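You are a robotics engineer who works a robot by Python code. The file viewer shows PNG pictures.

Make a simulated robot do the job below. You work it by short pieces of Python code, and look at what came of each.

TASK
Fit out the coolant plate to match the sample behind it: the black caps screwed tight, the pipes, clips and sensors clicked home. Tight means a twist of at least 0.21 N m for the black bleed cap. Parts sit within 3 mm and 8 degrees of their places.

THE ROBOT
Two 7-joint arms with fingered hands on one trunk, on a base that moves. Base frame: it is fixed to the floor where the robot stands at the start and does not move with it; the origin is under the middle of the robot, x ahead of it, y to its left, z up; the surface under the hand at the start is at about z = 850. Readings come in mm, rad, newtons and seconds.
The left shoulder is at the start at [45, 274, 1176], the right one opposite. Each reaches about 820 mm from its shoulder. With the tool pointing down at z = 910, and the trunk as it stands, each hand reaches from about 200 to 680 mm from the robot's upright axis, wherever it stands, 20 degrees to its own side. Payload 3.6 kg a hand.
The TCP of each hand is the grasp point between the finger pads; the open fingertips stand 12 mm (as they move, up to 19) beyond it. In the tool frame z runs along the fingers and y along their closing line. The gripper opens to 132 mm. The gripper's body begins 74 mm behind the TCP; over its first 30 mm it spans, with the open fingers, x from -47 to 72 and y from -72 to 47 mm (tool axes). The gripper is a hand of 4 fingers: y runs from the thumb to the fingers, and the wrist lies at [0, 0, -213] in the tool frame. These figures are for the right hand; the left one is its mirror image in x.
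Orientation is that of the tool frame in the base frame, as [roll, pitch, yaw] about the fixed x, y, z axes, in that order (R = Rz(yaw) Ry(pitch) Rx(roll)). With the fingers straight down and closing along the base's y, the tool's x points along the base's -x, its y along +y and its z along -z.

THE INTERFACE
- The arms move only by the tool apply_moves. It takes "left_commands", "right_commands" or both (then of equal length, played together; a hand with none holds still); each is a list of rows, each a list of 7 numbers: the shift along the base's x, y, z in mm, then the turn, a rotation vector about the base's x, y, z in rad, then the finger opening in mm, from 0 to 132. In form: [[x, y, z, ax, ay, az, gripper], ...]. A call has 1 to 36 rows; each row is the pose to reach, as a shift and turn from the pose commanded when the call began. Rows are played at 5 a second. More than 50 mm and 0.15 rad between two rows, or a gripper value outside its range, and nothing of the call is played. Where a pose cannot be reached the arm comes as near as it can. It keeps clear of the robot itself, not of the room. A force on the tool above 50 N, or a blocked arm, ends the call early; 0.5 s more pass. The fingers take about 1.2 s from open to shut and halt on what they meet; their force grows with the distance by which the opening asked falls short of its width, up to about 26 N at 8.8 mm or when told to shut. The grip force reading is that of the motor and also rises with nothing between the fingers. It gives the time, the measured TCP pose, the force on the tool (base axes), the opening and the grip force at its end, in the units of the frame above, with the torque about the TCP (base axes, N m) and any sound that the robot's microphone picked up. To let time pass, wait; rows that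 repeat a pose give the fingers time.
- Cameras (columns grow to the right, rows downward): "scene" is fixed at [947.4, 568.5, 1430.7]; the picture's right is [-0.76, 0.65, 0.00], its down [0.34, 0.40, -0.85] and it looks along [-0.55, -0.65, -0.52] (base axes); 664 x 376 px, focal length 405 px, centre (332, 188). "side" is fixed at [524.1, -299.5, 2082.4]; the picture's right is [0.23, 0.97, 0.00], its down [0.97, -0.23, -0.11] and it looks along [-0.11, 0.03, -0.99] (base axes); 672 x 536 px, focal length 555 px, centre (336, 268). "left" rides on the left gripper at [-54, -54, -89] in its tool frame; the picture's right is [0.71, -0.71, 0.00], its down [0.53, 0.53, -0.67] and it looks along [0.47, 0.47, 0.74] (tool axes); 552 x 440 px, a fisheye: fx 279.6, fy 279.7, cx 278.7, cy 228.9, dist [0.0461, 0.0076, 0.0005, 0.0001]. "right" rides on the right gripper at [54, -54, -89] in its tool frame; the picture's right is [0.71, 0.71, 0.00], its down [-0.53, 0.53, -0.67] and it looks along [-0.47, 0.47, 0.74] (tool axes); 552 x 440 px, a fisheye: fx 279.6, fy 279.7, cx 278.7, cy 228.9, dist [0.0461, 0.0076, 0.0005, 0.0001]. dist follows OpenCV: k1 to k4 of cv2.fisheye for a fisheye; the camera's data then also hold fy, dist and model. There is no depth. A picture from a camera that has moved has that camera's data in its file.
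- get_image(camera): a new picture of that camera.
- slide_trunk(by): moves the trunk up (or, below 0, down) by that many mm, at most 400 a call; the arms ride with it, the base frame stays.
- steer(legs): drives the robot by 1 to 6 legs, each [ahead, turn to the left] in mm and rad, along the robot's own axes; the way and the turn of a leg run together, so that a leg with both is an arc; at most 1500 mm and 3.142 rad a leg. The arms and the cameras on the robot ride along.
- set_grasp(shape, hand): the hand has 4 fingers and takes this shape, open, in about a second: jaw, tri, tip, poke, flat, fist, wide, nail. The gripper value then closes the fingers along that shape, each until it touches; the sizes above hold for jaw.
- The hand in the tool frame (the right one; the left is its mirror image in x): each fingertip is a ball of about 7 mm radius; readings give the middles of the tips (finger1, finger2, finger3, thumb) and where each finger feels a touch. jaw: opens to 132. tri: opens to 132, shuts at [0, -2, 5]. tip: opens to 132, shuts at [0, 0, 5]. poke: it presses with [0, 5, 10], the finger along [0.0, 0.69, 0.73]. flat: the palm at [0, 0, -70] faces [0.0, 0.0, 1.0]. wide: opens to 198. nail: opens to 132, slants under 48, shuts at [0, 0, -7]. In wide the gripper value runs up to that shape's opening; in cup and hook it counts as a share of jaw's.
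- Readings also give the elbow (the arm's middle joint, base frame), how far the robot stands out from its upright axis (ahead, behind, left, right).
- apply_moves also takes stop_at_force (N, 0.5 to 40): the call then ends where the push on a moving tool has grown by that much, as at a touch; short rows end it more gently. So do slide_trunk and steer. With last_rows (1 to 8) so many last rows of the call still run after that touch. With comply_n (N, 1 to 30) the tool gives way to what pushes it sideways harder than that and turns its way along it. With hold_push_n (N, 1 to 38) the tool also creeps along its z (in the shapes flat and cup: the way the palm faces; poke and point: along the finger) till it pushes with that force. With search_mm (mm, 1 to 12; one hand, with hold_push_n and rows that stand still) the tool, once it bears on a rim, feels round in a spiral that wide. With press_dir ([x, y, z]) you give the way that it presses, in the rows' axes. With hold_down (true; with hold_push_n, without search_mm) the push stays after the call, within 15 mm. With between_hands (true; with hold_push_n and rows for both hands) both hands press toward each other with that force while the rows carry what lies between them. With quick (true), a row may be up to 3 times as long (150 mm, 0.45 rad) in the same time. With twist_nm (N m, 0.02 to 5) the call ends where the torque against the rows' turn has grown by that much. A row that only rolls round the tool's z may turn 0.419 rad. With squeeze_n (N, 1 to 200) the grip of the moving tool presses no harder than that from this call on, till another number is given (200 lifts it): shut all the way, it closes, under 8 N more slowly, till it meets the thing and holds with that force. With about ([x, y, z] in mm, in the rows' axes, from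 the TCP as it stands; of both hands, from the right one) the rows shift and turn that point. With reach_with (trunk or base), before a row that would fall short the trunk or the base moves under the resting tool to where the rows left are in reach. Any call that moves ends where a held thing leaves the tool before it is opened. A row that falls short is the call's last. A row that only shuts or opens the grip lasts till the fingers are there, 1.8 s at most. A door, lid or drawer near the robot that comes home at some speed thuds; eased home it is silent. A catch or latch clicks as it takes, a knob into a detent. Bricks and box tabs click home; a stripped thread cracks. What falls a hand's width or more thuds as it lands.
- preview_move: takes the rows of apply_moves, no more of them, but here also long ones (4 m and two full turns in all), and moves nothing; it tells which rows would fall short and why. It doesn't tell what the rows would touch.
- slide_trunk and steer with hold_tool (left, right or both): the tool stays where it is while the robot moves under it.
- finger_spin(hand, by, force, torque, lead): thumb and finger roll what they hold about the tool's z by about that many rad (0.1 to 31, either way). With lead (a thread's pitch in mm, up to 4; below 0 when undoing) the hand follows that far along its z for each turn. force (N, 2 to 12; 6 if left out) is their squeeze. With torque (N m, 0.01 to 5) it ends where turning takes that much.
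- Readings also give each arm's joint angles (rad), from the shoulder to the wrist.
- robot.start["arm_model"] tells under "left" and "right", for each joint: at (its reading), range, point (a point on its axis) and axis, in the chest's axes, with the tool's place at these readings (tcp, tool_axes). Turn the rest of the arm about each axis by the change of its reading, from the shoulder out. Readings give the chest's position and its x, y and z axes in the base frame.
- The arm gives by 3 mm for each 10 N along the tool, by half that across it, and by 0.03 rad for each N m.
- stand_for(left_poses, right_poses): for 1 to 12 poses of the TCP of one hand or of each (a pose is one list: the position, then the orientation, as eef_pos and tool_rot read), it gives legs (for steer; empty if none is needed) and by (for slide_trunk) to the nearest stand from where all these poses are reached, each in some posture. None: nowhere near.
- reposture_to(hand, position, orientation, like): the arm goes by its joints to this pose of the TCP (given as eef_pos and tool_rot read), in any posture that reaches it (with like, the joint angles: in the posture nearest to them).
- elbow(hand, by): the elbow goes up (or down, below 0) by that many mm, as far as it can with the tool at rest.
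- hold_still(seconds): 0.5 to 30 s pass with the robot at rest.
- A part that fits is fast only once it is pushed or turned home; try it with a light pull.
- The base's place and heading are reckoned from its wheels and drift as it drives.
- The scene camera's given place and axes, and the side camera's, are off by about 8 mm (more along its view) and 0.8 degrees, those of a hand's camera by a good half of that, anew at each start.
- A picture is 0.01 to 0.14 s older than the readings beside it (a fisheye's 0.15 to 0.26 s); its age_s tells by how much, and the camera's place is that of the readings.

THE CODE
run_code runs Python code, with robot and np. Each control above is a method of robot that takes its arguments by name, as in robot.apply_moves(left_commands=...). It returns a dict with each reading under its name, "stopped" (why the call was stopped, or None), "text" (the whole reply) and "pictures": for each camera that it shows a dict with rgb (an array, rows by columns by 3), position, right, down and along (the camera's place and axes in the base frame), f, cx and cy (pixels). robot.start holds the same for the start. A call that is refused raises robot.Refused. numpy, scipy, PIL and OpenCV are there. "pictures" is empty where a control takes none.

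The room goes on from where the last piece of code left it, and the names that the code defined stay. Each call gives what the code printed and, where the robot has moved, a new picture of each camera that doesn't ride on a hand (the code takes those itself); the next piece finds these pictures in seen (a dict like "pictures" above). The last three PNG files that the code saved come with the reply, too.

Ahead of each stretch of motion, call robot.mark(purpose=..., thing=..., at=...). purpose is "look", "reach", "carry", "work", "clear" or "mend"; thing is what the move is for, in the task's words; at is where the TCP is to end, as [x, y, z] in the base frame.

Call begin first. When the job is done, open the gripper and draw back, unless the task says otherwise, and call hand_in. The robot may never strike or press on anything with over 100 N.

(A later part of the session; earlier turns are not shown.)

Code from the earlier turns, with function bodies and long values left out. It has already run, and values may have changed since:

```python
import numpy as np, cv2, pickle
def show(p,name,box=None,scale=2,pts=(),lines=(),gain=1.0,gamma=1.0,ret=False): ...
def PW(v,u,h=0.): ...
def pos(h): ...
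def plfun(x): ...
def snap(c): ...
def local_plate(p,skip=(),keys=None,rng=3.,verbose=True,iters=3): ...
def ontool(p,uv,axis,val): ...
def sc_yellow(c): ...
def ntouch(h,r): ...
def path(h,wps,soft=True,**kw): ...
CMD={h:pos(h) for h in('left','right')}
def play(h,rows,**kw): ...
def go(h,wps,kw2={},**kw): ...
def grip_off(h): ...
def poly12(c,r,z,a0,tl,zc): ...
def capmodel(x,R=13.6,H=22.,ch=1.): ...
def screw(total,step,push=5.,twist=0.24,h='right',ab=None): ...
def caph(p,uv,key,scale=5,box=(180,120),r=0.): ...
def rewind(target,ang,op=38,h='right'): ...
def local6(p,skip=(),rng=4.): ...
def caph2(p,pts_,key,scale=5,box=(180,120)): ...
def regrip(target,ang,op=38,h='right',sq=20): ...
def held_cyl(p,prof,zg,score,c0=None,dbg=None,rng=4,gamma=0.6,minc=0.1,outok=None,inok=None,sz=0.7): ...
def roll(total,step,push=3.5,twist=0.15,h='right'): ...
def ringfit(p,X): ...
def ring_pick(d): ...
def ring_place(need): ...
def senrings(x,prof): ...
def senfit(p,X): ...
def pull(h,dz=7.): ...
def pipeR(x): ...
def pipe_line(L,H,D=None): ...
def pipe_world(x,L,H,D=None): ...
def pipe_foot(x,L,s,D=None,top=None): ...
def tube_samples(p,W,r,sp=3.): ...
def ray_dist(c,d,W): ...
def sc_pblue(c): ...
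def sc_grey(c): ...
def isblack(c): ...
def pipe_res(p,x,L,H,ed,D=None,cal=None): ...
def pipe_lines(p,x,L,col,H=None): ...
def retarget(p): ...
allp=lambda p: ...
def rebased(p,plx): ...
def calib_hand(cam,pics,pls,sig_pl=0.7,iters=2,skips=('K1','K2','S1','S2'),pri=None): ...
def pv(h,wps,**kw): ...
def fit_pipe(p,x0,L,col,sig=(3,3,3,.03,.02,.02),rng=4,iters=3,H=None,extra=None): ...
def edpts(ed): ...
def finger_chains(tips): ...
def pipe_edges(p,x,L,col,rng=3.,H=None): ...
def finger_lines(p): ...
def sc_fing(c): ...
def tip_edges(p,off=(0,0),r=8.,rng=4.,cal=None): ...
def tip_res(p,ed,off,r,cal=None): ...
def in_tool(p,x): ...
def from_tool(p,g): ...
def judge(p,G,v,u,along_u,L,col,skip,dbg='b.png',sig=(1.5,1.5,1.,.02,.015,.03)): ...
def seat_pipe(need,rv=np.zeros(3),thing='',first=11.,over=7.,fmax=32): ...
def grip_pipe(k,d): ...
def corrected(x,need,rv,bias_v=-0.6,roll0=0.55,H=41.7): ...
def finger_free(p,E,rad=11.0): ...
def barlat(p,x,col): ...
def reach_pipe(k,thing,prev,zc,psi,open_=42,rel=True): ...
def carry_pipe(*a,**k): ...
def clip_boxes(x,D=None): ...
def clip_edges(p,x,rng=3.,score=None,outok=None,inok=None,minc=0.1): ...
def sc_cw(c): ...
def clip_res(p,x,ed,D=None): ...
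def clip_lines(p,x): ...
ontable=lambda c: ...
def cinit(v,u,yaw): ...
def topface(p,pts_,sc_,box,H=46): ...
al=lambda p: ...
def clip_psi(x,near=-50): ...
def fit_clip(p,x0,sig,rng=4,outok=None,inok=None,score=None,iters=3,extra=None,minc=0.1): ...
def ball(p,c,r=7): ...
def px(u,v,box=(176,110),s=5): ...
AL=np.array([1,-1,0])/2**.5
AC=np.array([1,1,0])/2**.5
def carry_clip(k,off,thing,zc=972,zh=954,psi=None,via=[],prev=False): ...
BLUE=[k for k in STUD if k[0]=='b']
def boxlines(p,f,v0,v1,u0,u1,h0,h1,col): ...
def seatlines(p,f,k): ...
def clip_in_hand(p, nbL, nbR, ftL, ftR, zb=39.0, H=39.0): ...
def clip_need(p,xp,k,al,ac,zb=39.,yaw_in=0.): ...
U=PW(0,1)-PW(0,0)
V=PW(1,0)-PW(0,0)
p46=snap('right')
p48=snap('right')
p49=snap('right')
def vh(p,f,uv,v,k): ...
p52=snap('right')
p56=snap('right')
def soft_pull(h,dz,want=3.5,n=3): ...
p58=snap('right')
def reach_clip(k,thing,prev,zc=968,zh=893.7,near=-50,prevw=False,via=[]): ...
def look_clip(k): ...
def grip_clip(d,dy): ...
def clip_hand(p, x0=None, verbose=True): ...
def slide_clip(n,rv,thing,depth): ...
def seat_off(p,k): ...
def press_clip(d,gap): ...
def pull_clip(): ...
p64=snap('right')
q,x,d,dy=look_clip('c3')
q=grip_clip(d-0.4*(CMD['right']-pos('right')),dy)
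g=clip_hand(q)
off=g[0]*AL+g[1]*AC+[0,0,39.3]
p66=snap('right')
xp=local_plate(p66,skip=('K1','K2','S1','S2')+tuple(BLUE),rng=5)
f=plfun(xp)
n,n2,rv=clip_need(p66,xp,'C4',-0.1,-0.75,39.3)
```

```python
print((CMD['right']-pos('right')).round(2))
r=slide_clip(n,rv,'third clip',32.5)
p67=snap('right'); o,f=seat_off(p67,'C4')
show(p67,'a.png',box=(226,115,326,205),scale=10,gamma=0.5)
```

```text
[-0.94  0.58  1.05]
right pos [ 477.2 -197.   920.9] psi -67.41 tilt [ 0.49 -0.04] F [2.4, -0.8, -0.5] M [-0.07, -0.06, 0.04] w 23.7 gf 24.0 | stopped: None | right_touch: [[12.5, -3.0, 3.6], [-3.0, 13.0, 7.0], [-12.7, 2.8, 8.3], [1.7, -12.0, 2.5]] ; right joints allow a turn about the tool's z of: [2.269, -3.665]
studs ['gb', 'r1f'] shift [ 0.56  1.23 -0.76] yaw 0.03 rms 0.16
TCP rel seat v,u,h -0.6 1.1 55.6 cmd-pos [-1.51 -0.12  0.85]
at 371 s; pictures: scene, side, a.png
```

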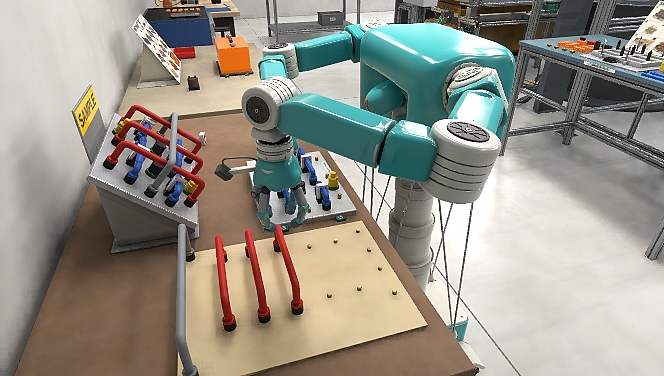

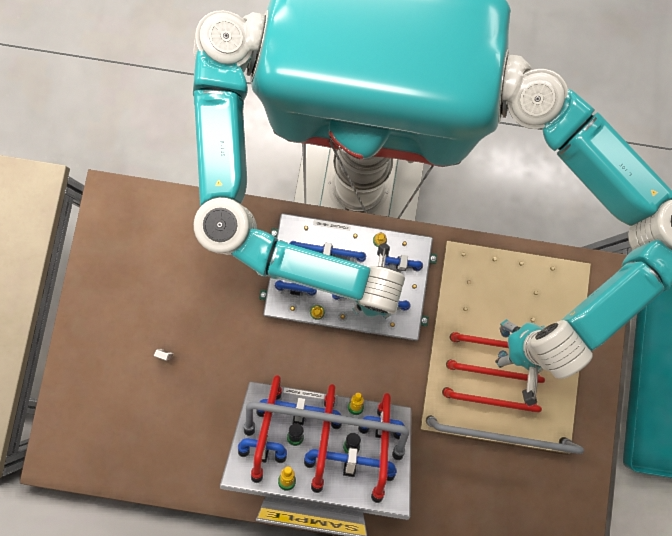

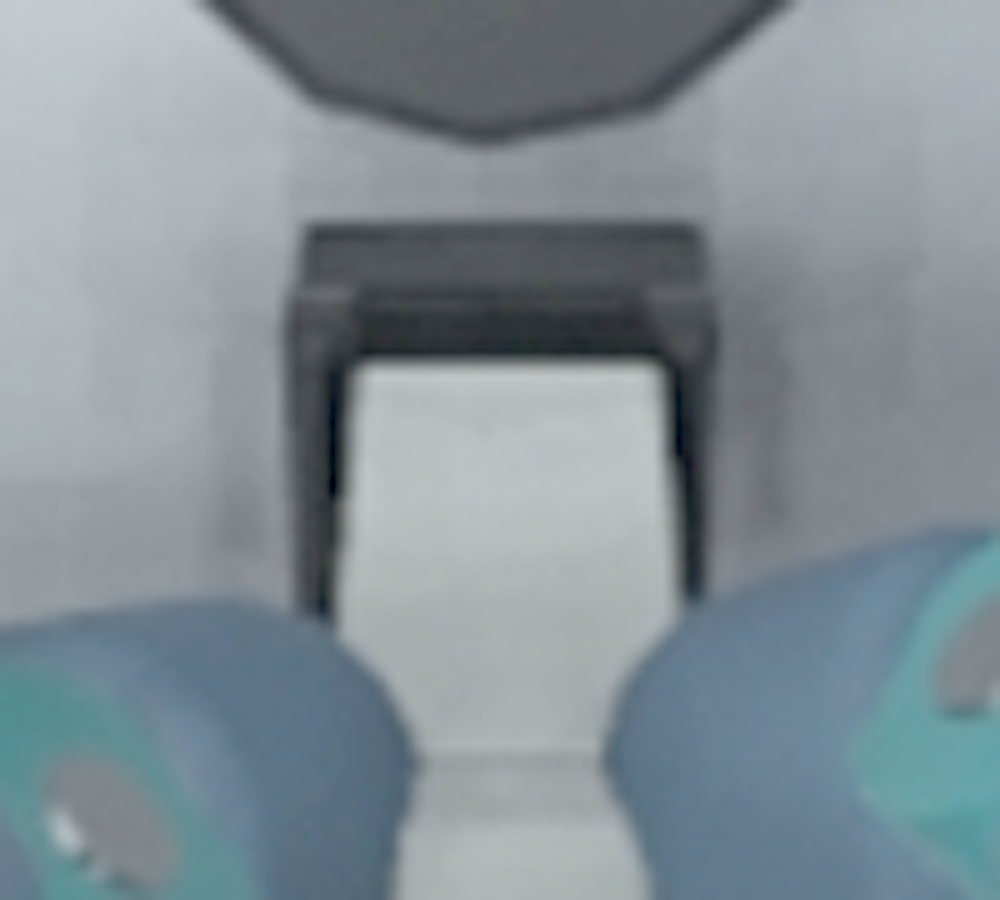

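```python
r=press_clip(-U*0.35+V*0.8,5.3)
p68=snap('right'); o,f=seat_off(p68,'C4')
show(p68,'a.png',box=(176,110,376,290),scale=5,gamma=0.6)
if r.get('heard')=='snap':
    r=pull_clip()
    p69=snap('right'); o,f=seat_off(p69,'C4')
    show(p69,'b.png',box=(176,110,376,290),scale=5,gamma=0.6)
```

```text
right pos [ 476.2 -197.5  915. ] psi -67.18 tilt [0.63 0.08] F [1.7, -1.2, 12.3] M [-0.07, -0.04, 0.1] w 23.6 gf 23.7 | stopped: None | right_touch: [[11.9, -2.7, 5.5], [-1.6, 13.0, 8.2], [-12.8, 1.6, 9.2], [2.1, -11.8, 3.5]] ; right joints allow a turn about the tool's z of: [2.269, -3.665] ; heard: snap
studs ['gb', 'r1f'] shift [-0.97  1.43 -0.05] yaw 0.14 rms 0.14
TCP rel seat v,u,h 0.26 0.58 48.98 cmd-pos [-0.12 -0.39 -5.83]
right pos [ 476.3 -197.4  915. ] psi -67.18 tilt [0.52 0.03] F [0.7, -2.3, 6.4] M [-0.07, -0.04, 0.06] w 23.6 gf 24.2 | stopped: None | right_touch: [[12.7, -2.0, 5.0], [-2.7, 12.7, 8.2], [-12.5, 1.7, 9.3], [1.9, -11.8, 3.8]] ; right joints allow a turn about the tool's z of: [2.269, -3.665]
right pos [ 475.8 -197.5  915.9] psi -67.36 tilt [0.21 0.03] F [0.6, 0.5, -0.5] M [0.0, 0.04, 0.02] w 24.7 gf 3.4 | stopped: None | right_touch: [[14.1, -3.6, 4.0], [-3.4, 12.6, 5.1], [-13.1, 2.6, 4.8], [3.7, -12.9, 4.0]] ; right joints allow a turn about the tool's z of: [2.269, -3.665]
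pull [0.58, -0.29, -0.38] None
studs ['gb', 'r1f'] shift [-1.16  1.55 -0.  ] yaw 0.08 rms 0.17
TCP rel seat v,u,h 0.05 0.43 49.84 cmd-pos [0.31 0.13 1.08]
at 376 s; pictures: scene, side, a.png, b.png
```

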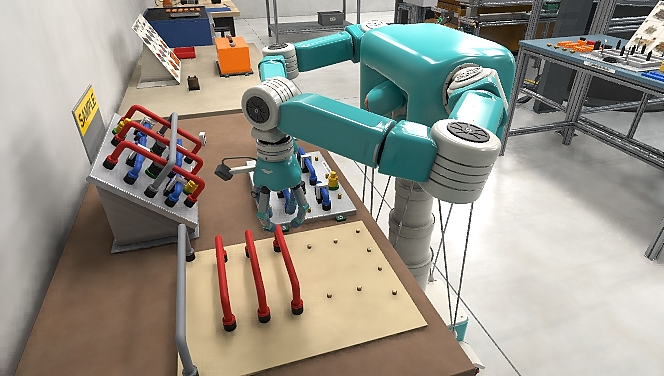

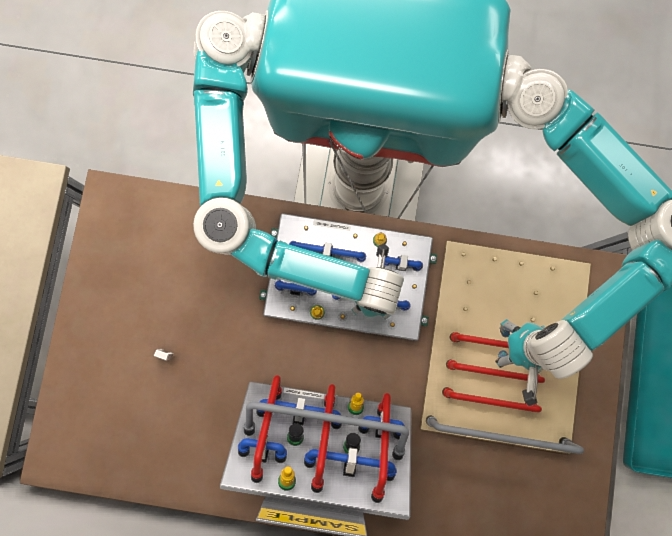

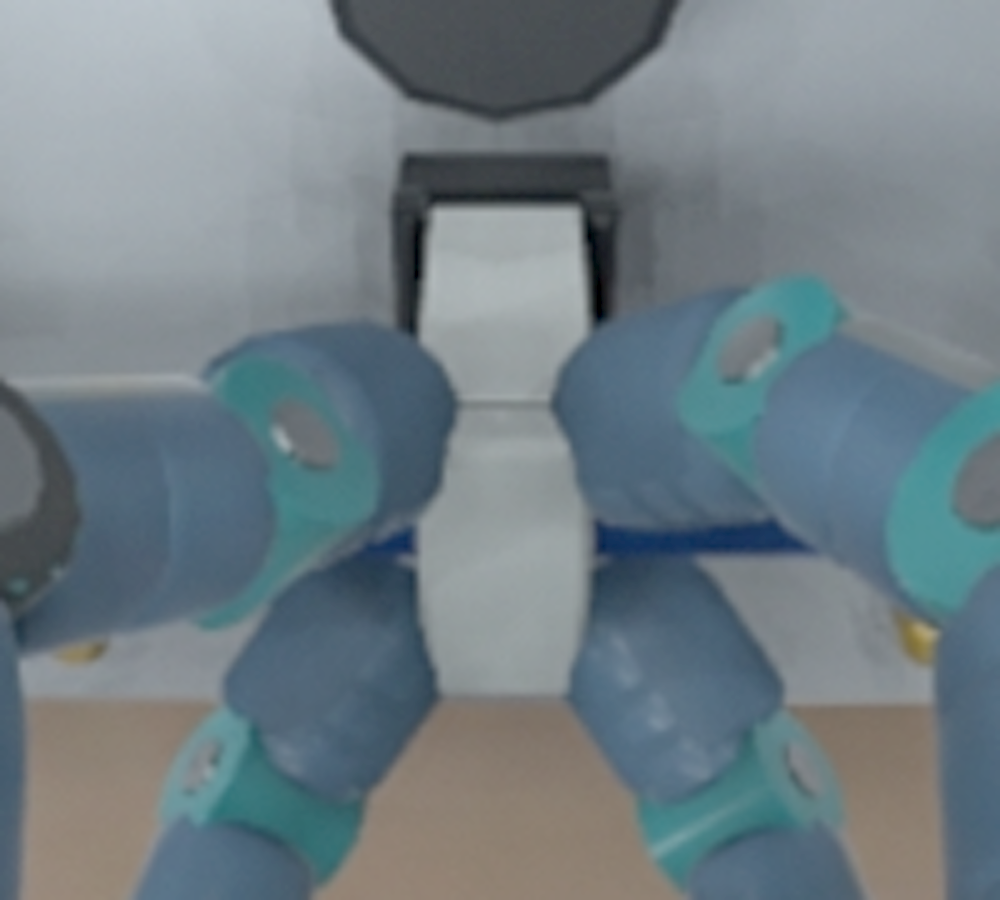

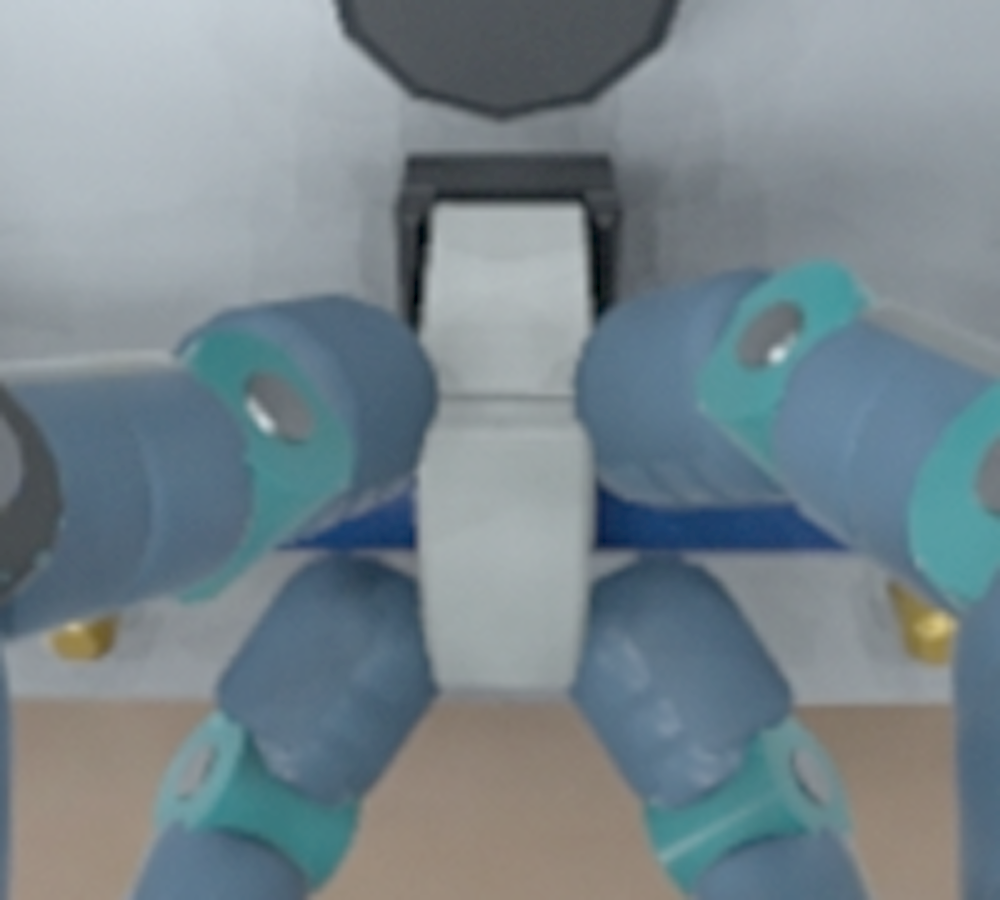

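```python
r=play('right',[[0,0,z,0,0,0,12] for z in (1,2.1,2.1,2.1)],check=False); print('pull',r.get('right_mean force'),r.get('heard'))
p70=snap('right'); o,f=seat_off(p70,'C4')
show(p70,'b.png',box=(176,110,376,290),scale=5,gamma=0.6)
print(reach_clip('c1','','',prevw=True), reach_clip('c1','','',prevw=True,near=-150))
```

```text
right pos [ 475.  -197.6  917.7] psi -67.30 tilt [0.19 0.08] F [-0.9, -0.9, -3.8] M [0.0, 0.05, 0.03] w 23.5 gf 3.0 | stopped: None | right_touch: [[13.9, -3.6, 4.9], [-3.2, 12.6, 4.5], [-13.4, 2.7, 5.0], [4.5, -13.9, 4.0]] ; right joints allow a turn about the tool's z of: [2.269, -3.665]
pull [-0.39, -0.81, -4.04] None
studs ['gb', 'r1f'] shift [-1.99  1.52  0.49] yaw 0.06 rms 0.16
TCP rel seat v,u,h 0.09 0.39 51.14 cmd-pos [0.82 0.2  1.31]
('every row is in reach', np.float64(14.0551174548946)) ('every row is in reach', np.float64(-165.9448825451054))
at 378 s; pictures: scene, side, b.png
```

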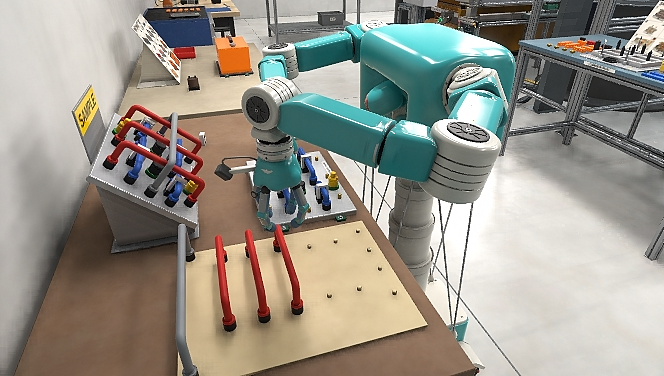

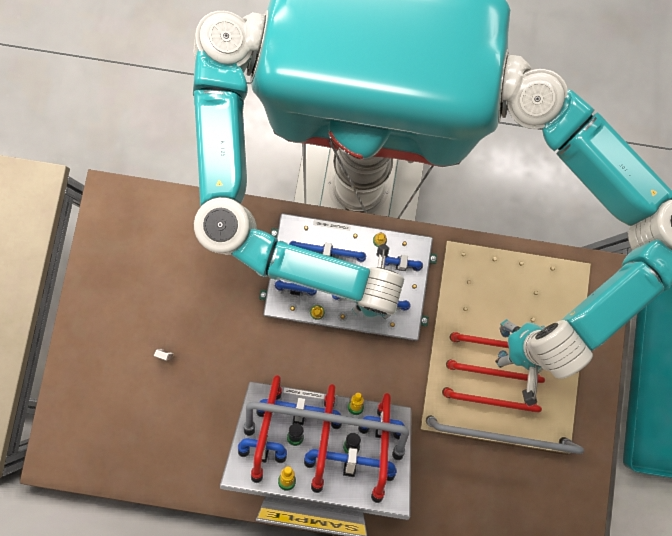

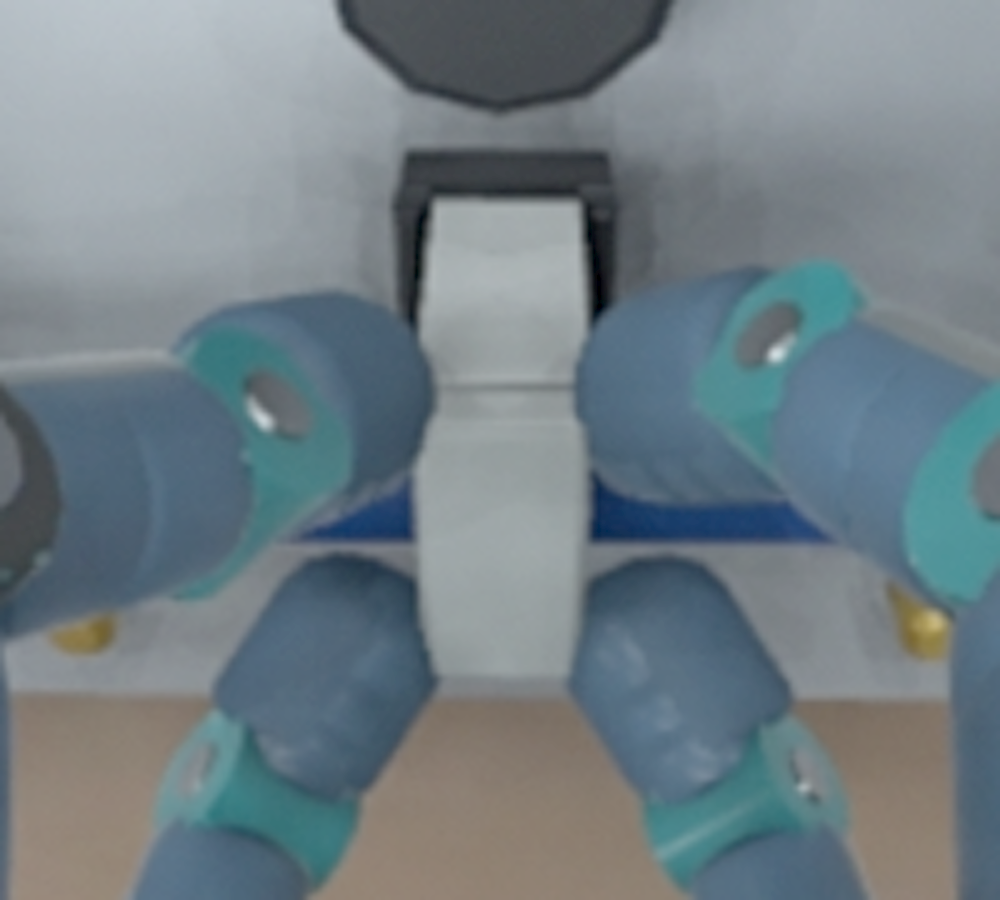

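```python
via=[[*PW(110,-200)[:2],948]]
print(reach_clip('c1','','',prevw=True,via=via,zc=972))
r=reach_clip('c1','fourth clip','third clip',zc=972,via=via,zh=894.5)
q,x,d,dy=look_clip('c1')
```

```text
('every row is in reach', np.float64(14.0551174548946))
right pos [ 474.7 -197.4  917.2] psi -67.47 tilt [0.14 0.06] F [0.1, -0.3, 0.6] M [0.02, -0.01, 0.0] w 35.7 gf 0.0 | stopped: None | right joints allow a turn about the tool's z of: [2.443, -3.665]
right pos [ 490.2 -659.   894.4] psi 14.36 tilt [-0.19  0.28] F [0.2, -0.4, 0.5] M [0.01, 0.0, -0.01] w 40.1 gf 0.1 | stopped: None | right joints allow a turn about the tool's z of: [4.887, -1.047]
clip fit [ 0.02 -2.48 -2.  ] [-1.46  0.    0.01] [63, 5, 88] sd [0.19 0.27 0.47] [0.28 0.06 0.06]
to grasp [ 0.01 -1.36 -4.4 ] turn -1.76 cmd-pos [-0.01  0.79  0.07]
at 383 s; pictures: scene, side, a.png
```

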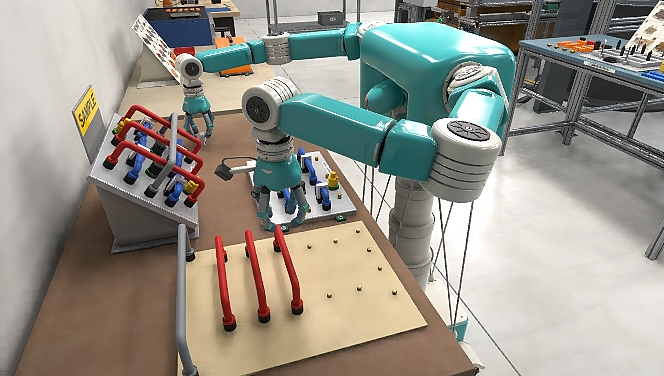

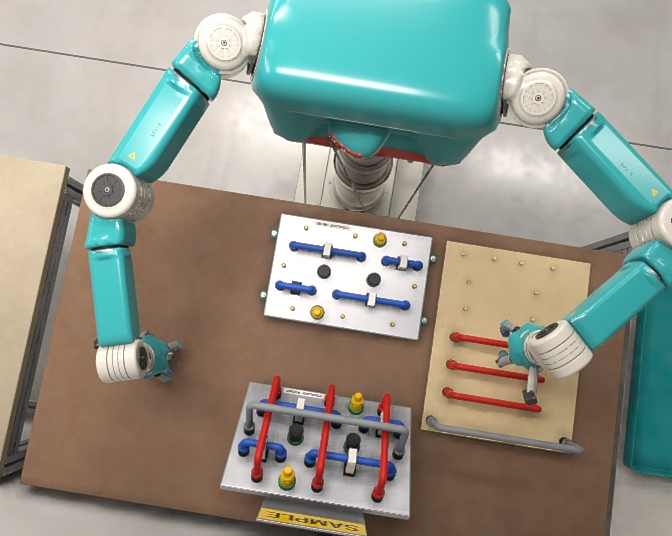

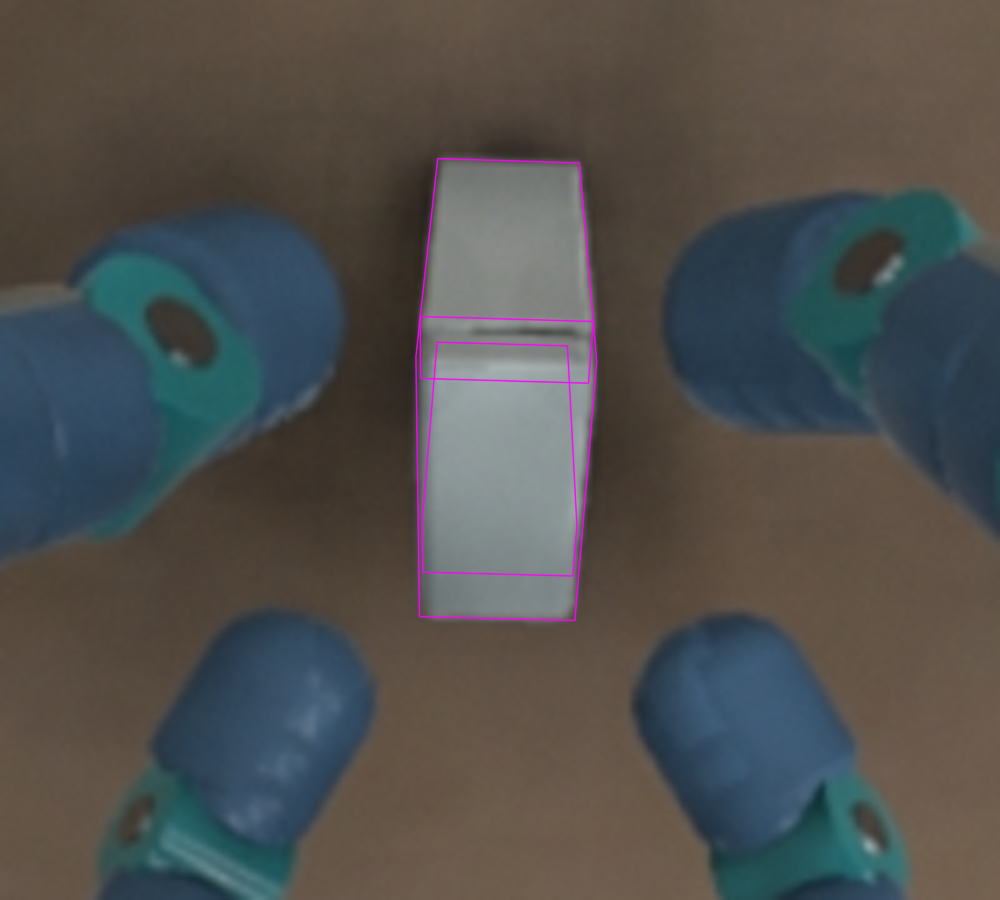

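```python
d2=d.copy(); d2[2]=-3.0; d2[:2]-=0.3*(CMD['right']-pos('right'))[:2]
q=grip_clip(d2,dy*0.9)
g=clip_hand(q)
```

```text
right pos [ 489.7 -659.4  891.7] psi 12.70 tilt [-0.1  -0.06] F [0.2, -0.2, 1.3] M [-0.05, -0.01, 0.01] w 18.8 gf 19.9 | stopped: None | right_touch: [[13.2, -3.2, 6.3], [-2.7, 13.1, 5.7], [-13.3, 2.7, 7.3], [1.8, -11.8, 4.4]] ; right joints allow a turn about the tool's z of: [4.887, -1.047]
[[15.9, -0.3, 5.4], [-0.8, 14.5, 5.1], [-15.6, 0.3, 5.1], [-0.2, -14.2, 4.9]]
edges(5x) [203, 392, 681] [435, 581] along,across,zb [-0.51 -0.47 40.24] pitch -0.49 [ 0.01 -0.01  0.    0.  ]
at 385 s; pictures: scene, side, a.png
```

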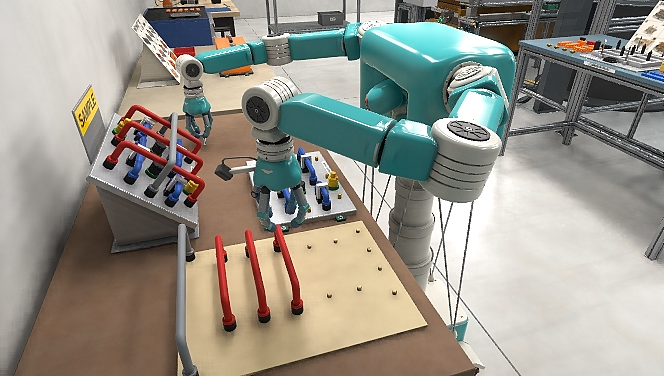

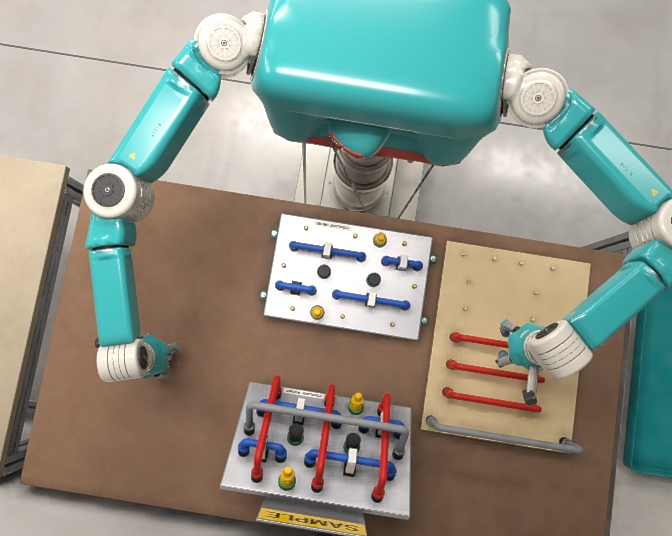

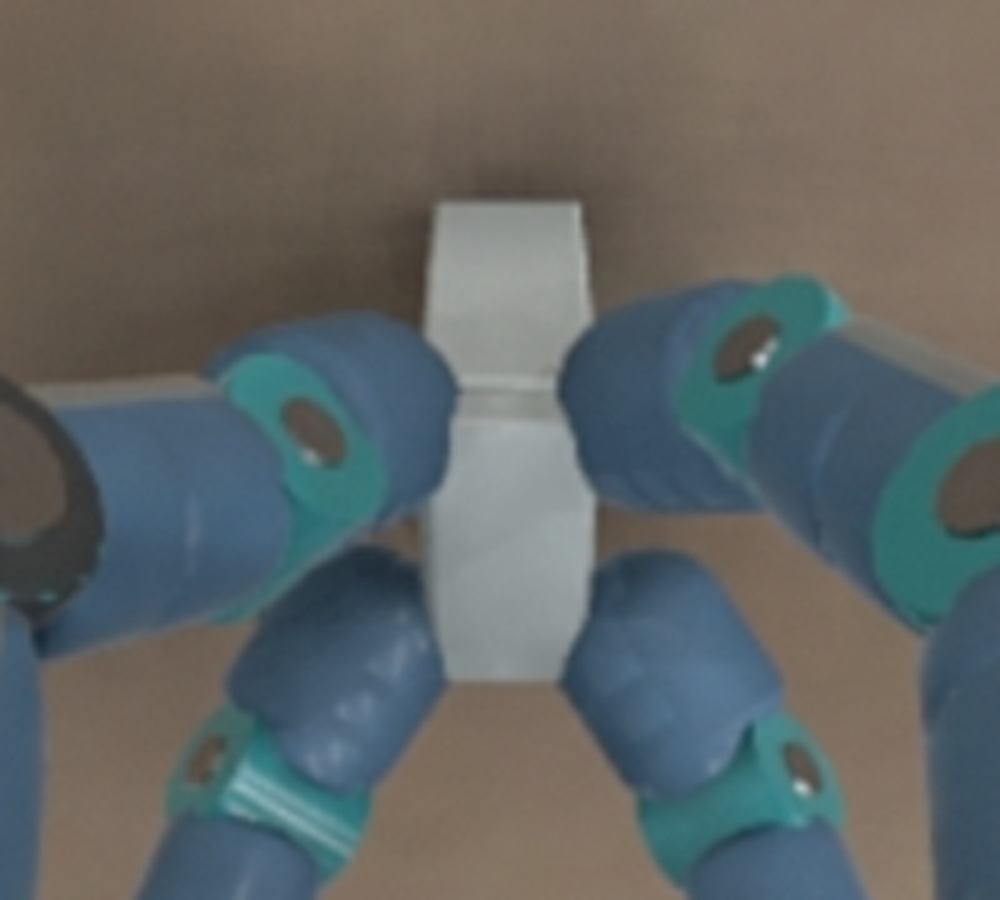

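```python
off=g[0]*AL+g[1]*AC+[0,0,40.2]
print(carry_clip('C3',off,'',zh=956.,prev=True))
r=carry_clip('C3',off,'fourth clip',zh=956.,zc=968)
p71=snap('right'); g2=clip_hand(p71)
xp=local_plate(p71,skip=('K1','K2','S1','S2')+tuple(BLUE),rng=5); f=plfun(xp)
n,n2,rv=clip_need(p71,xp,'C3',-0.3,-0.5,40.2)
show(p71,'a.png',scale=2,lines=seatlines(p71,f,'C3'))
show(p71,'b.png',box=(176,110,376,290),scale=5,gamma=0.6,lines=seatlines(p71,f,'C3'))
print((CMD['right']-pos('right')).round(2))
```

```text
every row is in reach
right pos [ 413.4 -352.6  956.4] psi -67.24 tilt [ 0.1  -0.15] F [-0.1, 0.7, 0.3] M [-0.03, 0.02, 0.01] w 18.5 gf 19.2 | stopped: None | right_touch: [[13.7, -2.3, 7.8], [-2.7, 13.0, 7.5], [-13.4, 3.2, 7.5], [2.4, -12.0, 5.4]] ; right joints allow a turn about the tool's z of: [2.269, -3.491]
edges(5x) [204, 392, 681] [430, 579] along,across,zb [-0.68 -0.78 40.36] pitch -0.38 [ 0.01 -0.01  0.    0.  ]
studs ['ga', 'r2f'] shift [-0.99  0.18  0.05] yaw 0.05 rms 0.17
need [ -0.43   1.35 -40.09] with turn [ -0.36   1.25 -40.09] turn deg [ 0.15  0.1  -0.08]
[ 0.23  0.79 -0.28]
at 388 s; pictures: scene, side, a.png, b.png
```

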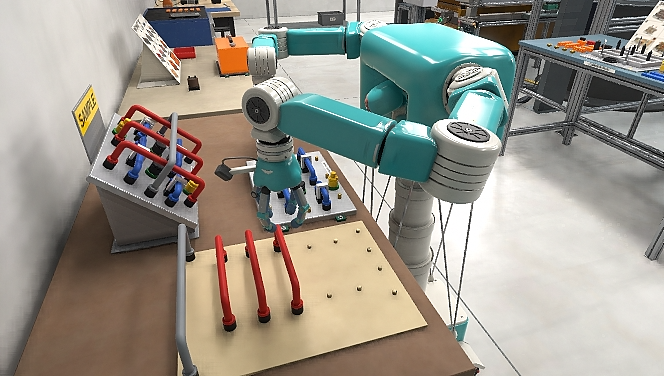

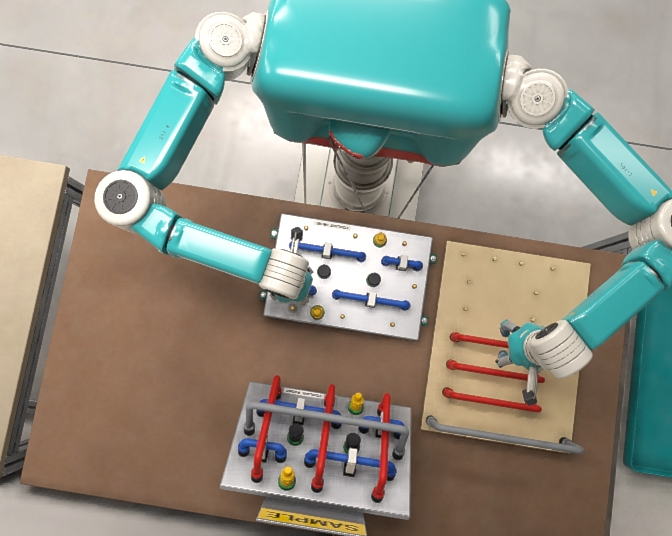

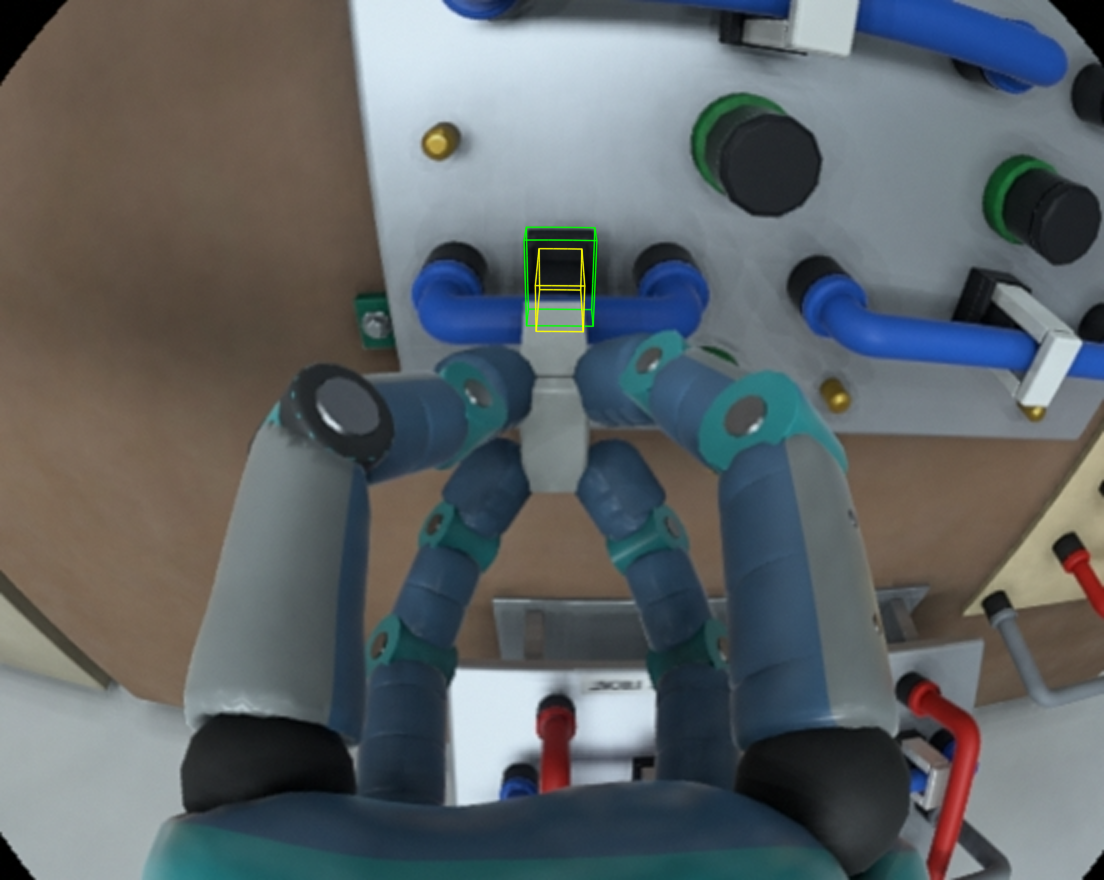

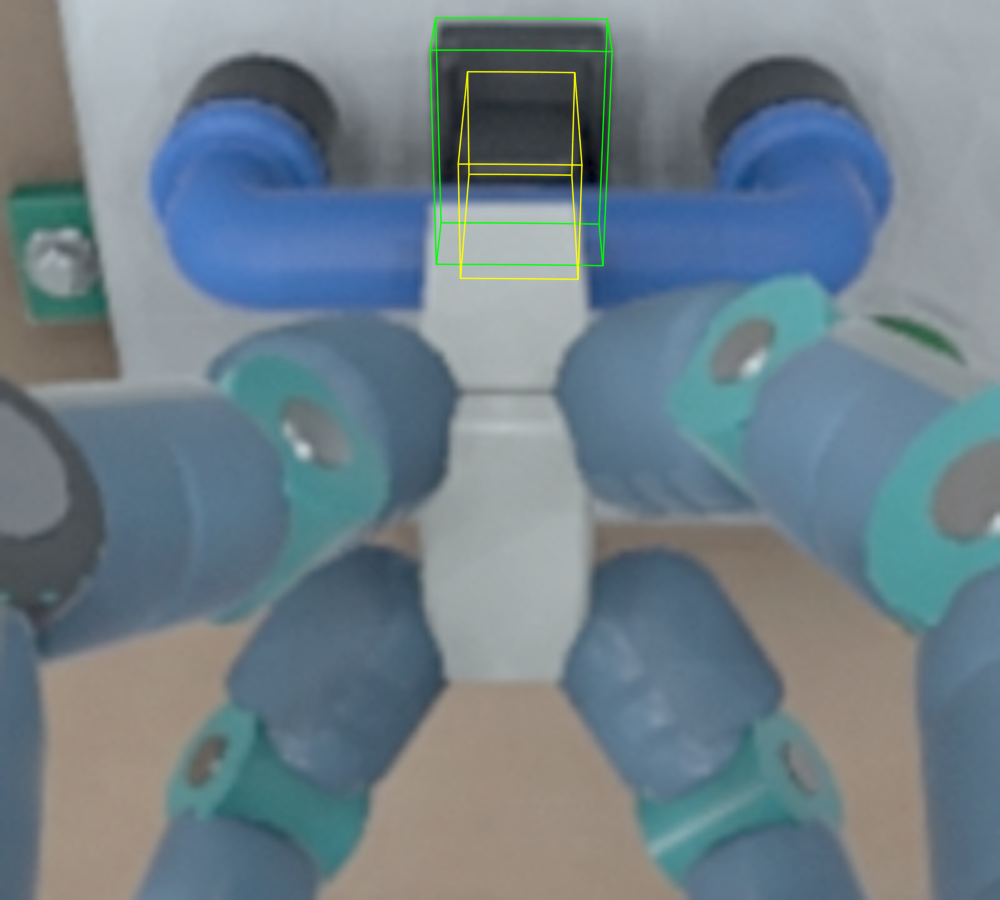

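```python
n,n2,rv=clip_need(p71,xp,'C3',-0.5,-0.7,40.2)
r=slide_clip(n-U*0.3,rv,'fourth clip',33.)
p72=snap('right'); o,f=seat_off(p72,'C3')
show(p72,'a.png',box=(226,115,326,205),scale=10,gamma=0.5)
```

```text
need [ -0.54   1.62 -40.09] with turn [ -0.47   1.51 -40.09] turn deg [ 0.15  0.1  -0.08]
right pos [ 414.4 -349.9  923.3] psi -67.70 tilt [ 0.1  -0.15] F [0.7, 0.0, -0.1] M [-0.01, -0.02, 0.02] w 18.5 gf 19.8 | stopped: None | right_touch: [[12.9, -3.2, 6.4], [-3.7, 12.7, 7.2], [-12.2, 2.8, 9.0], [2.0, -12.1, 4.8]] ; right joints allow a turn about the tool's z of: [2.443, -3.491]
studs ['ga', 'r2f'] shift [-0.31  1.2   0.38] yaw 0.02 rms 0.18
TCP rel seat v,u,h 0.2 1.18 56.86 cmd-pos [-1.   -0.4  -0.13]
at 391 s; pictures: scene, side, a.png
```

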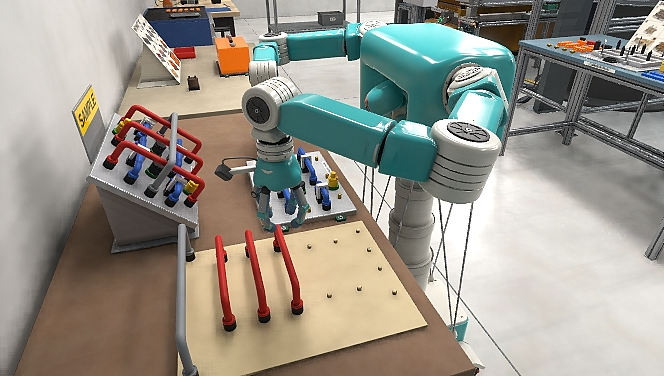

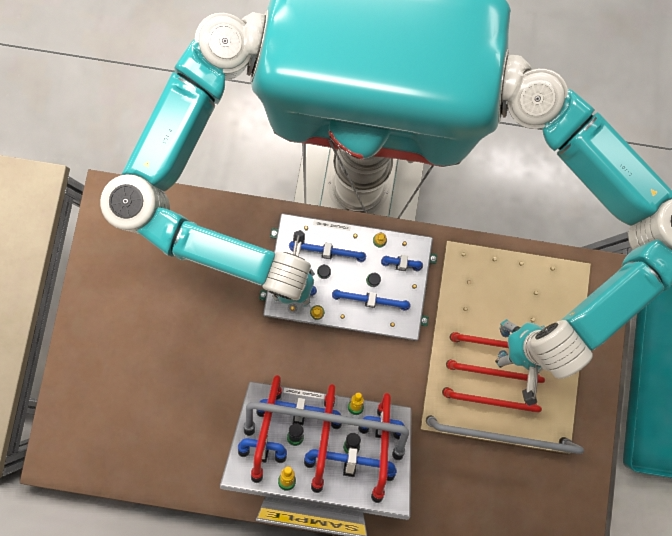

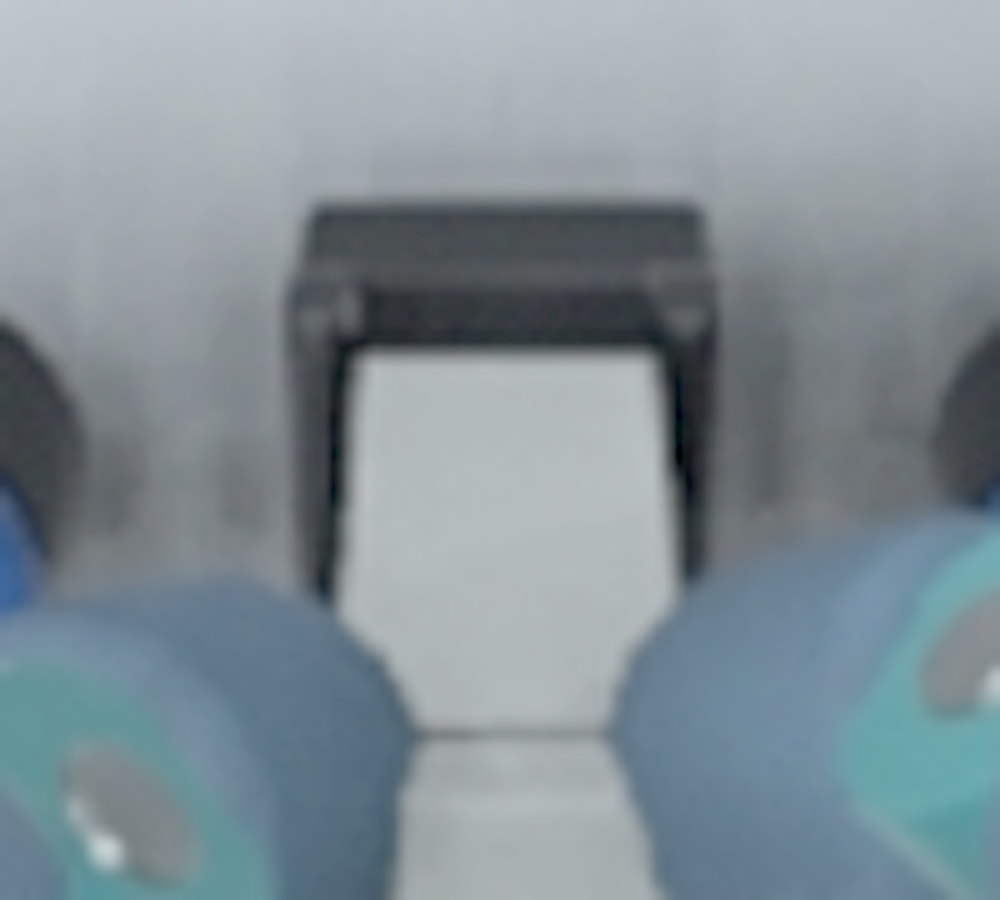

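```python
r=press_clip(-U*0.2,6.2)
p73=snap('right'); o,f=seat_off(p73,'C3')
show(p73,'a.png',box=(176,110,376,290),scale=5,gamma=0.6)
if r.get('heard')=='snap':
    r=pull_clip()
    if not r.get('heard') and r['right_mean force'][2]>-2.8:
        s=min(2.1,(3.8+r['right_mean force'][2])*0.55)
        r=play('right',[[0,0,z,0,0,0,12] for z in (s/2,s,s,s)],check=False); print('pull',r.get('right_mean force'),r.get('heard'))
    p74=snap('right'); o,f=seat_off(p74,'C3')
    show(p74,'b.png',box=(176,110,376,290),scale=5,gamma=0.6)
```

```text
right pos [ 413.4 -349.2  915.6] psi -67.47 tilt [ 0.27 -0.26] F [-0.4, -1.8, 14.4] M [-0.08, 0.01, 0.11] w 18.9 gf 20.4 | stopped: None | right_touch: [[12.6, -3.6, 6.9], [-3.1, 12.6, 6.3], [-13.4, 0.9, 10.2], [2.1, -12.5, 4.6]] ; right joints allow a turn about the tool's z of: [2.443, -3.491] ; heard: snap
studs ['ga', 'r2f'] shift [-1.55  1.89 -0.6 ] yaw 0.19 rms 0.24
TCP rel seat v,u,h 0.11 1.15 50.14 cmd-pos [-0.14 -1.08 -6.07]
right pos [ 413.6 -349.3  915.6] psi -67.59 tilt [ 0.27 -0.26] F [2.9, -0.7, 5.6] M [-0.03, 0.0, 0.07] w 18.9 gf 20.2 | stopped: None | right_touch: [[12.7, -3.0, 6.6], [-2.9, 13.1, 7.0], [-13.2, 1.8, 9.0], [2.1, -12.3, 5.3]] ; right joints allow a turn about the tool's z of: [2.443, -3.491] ; heard: pop
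studs ['ga', 'r2f'] shift [-1.37  1.8  -0.62] yaw 0.14 rms 0.23
TCP rel seat v,u,h 0.22 1.18 50.15 cmd-pos [-0.24 -0.33 -1.56]
at 394 s; pictures: scene, side, a.png, b.png
```

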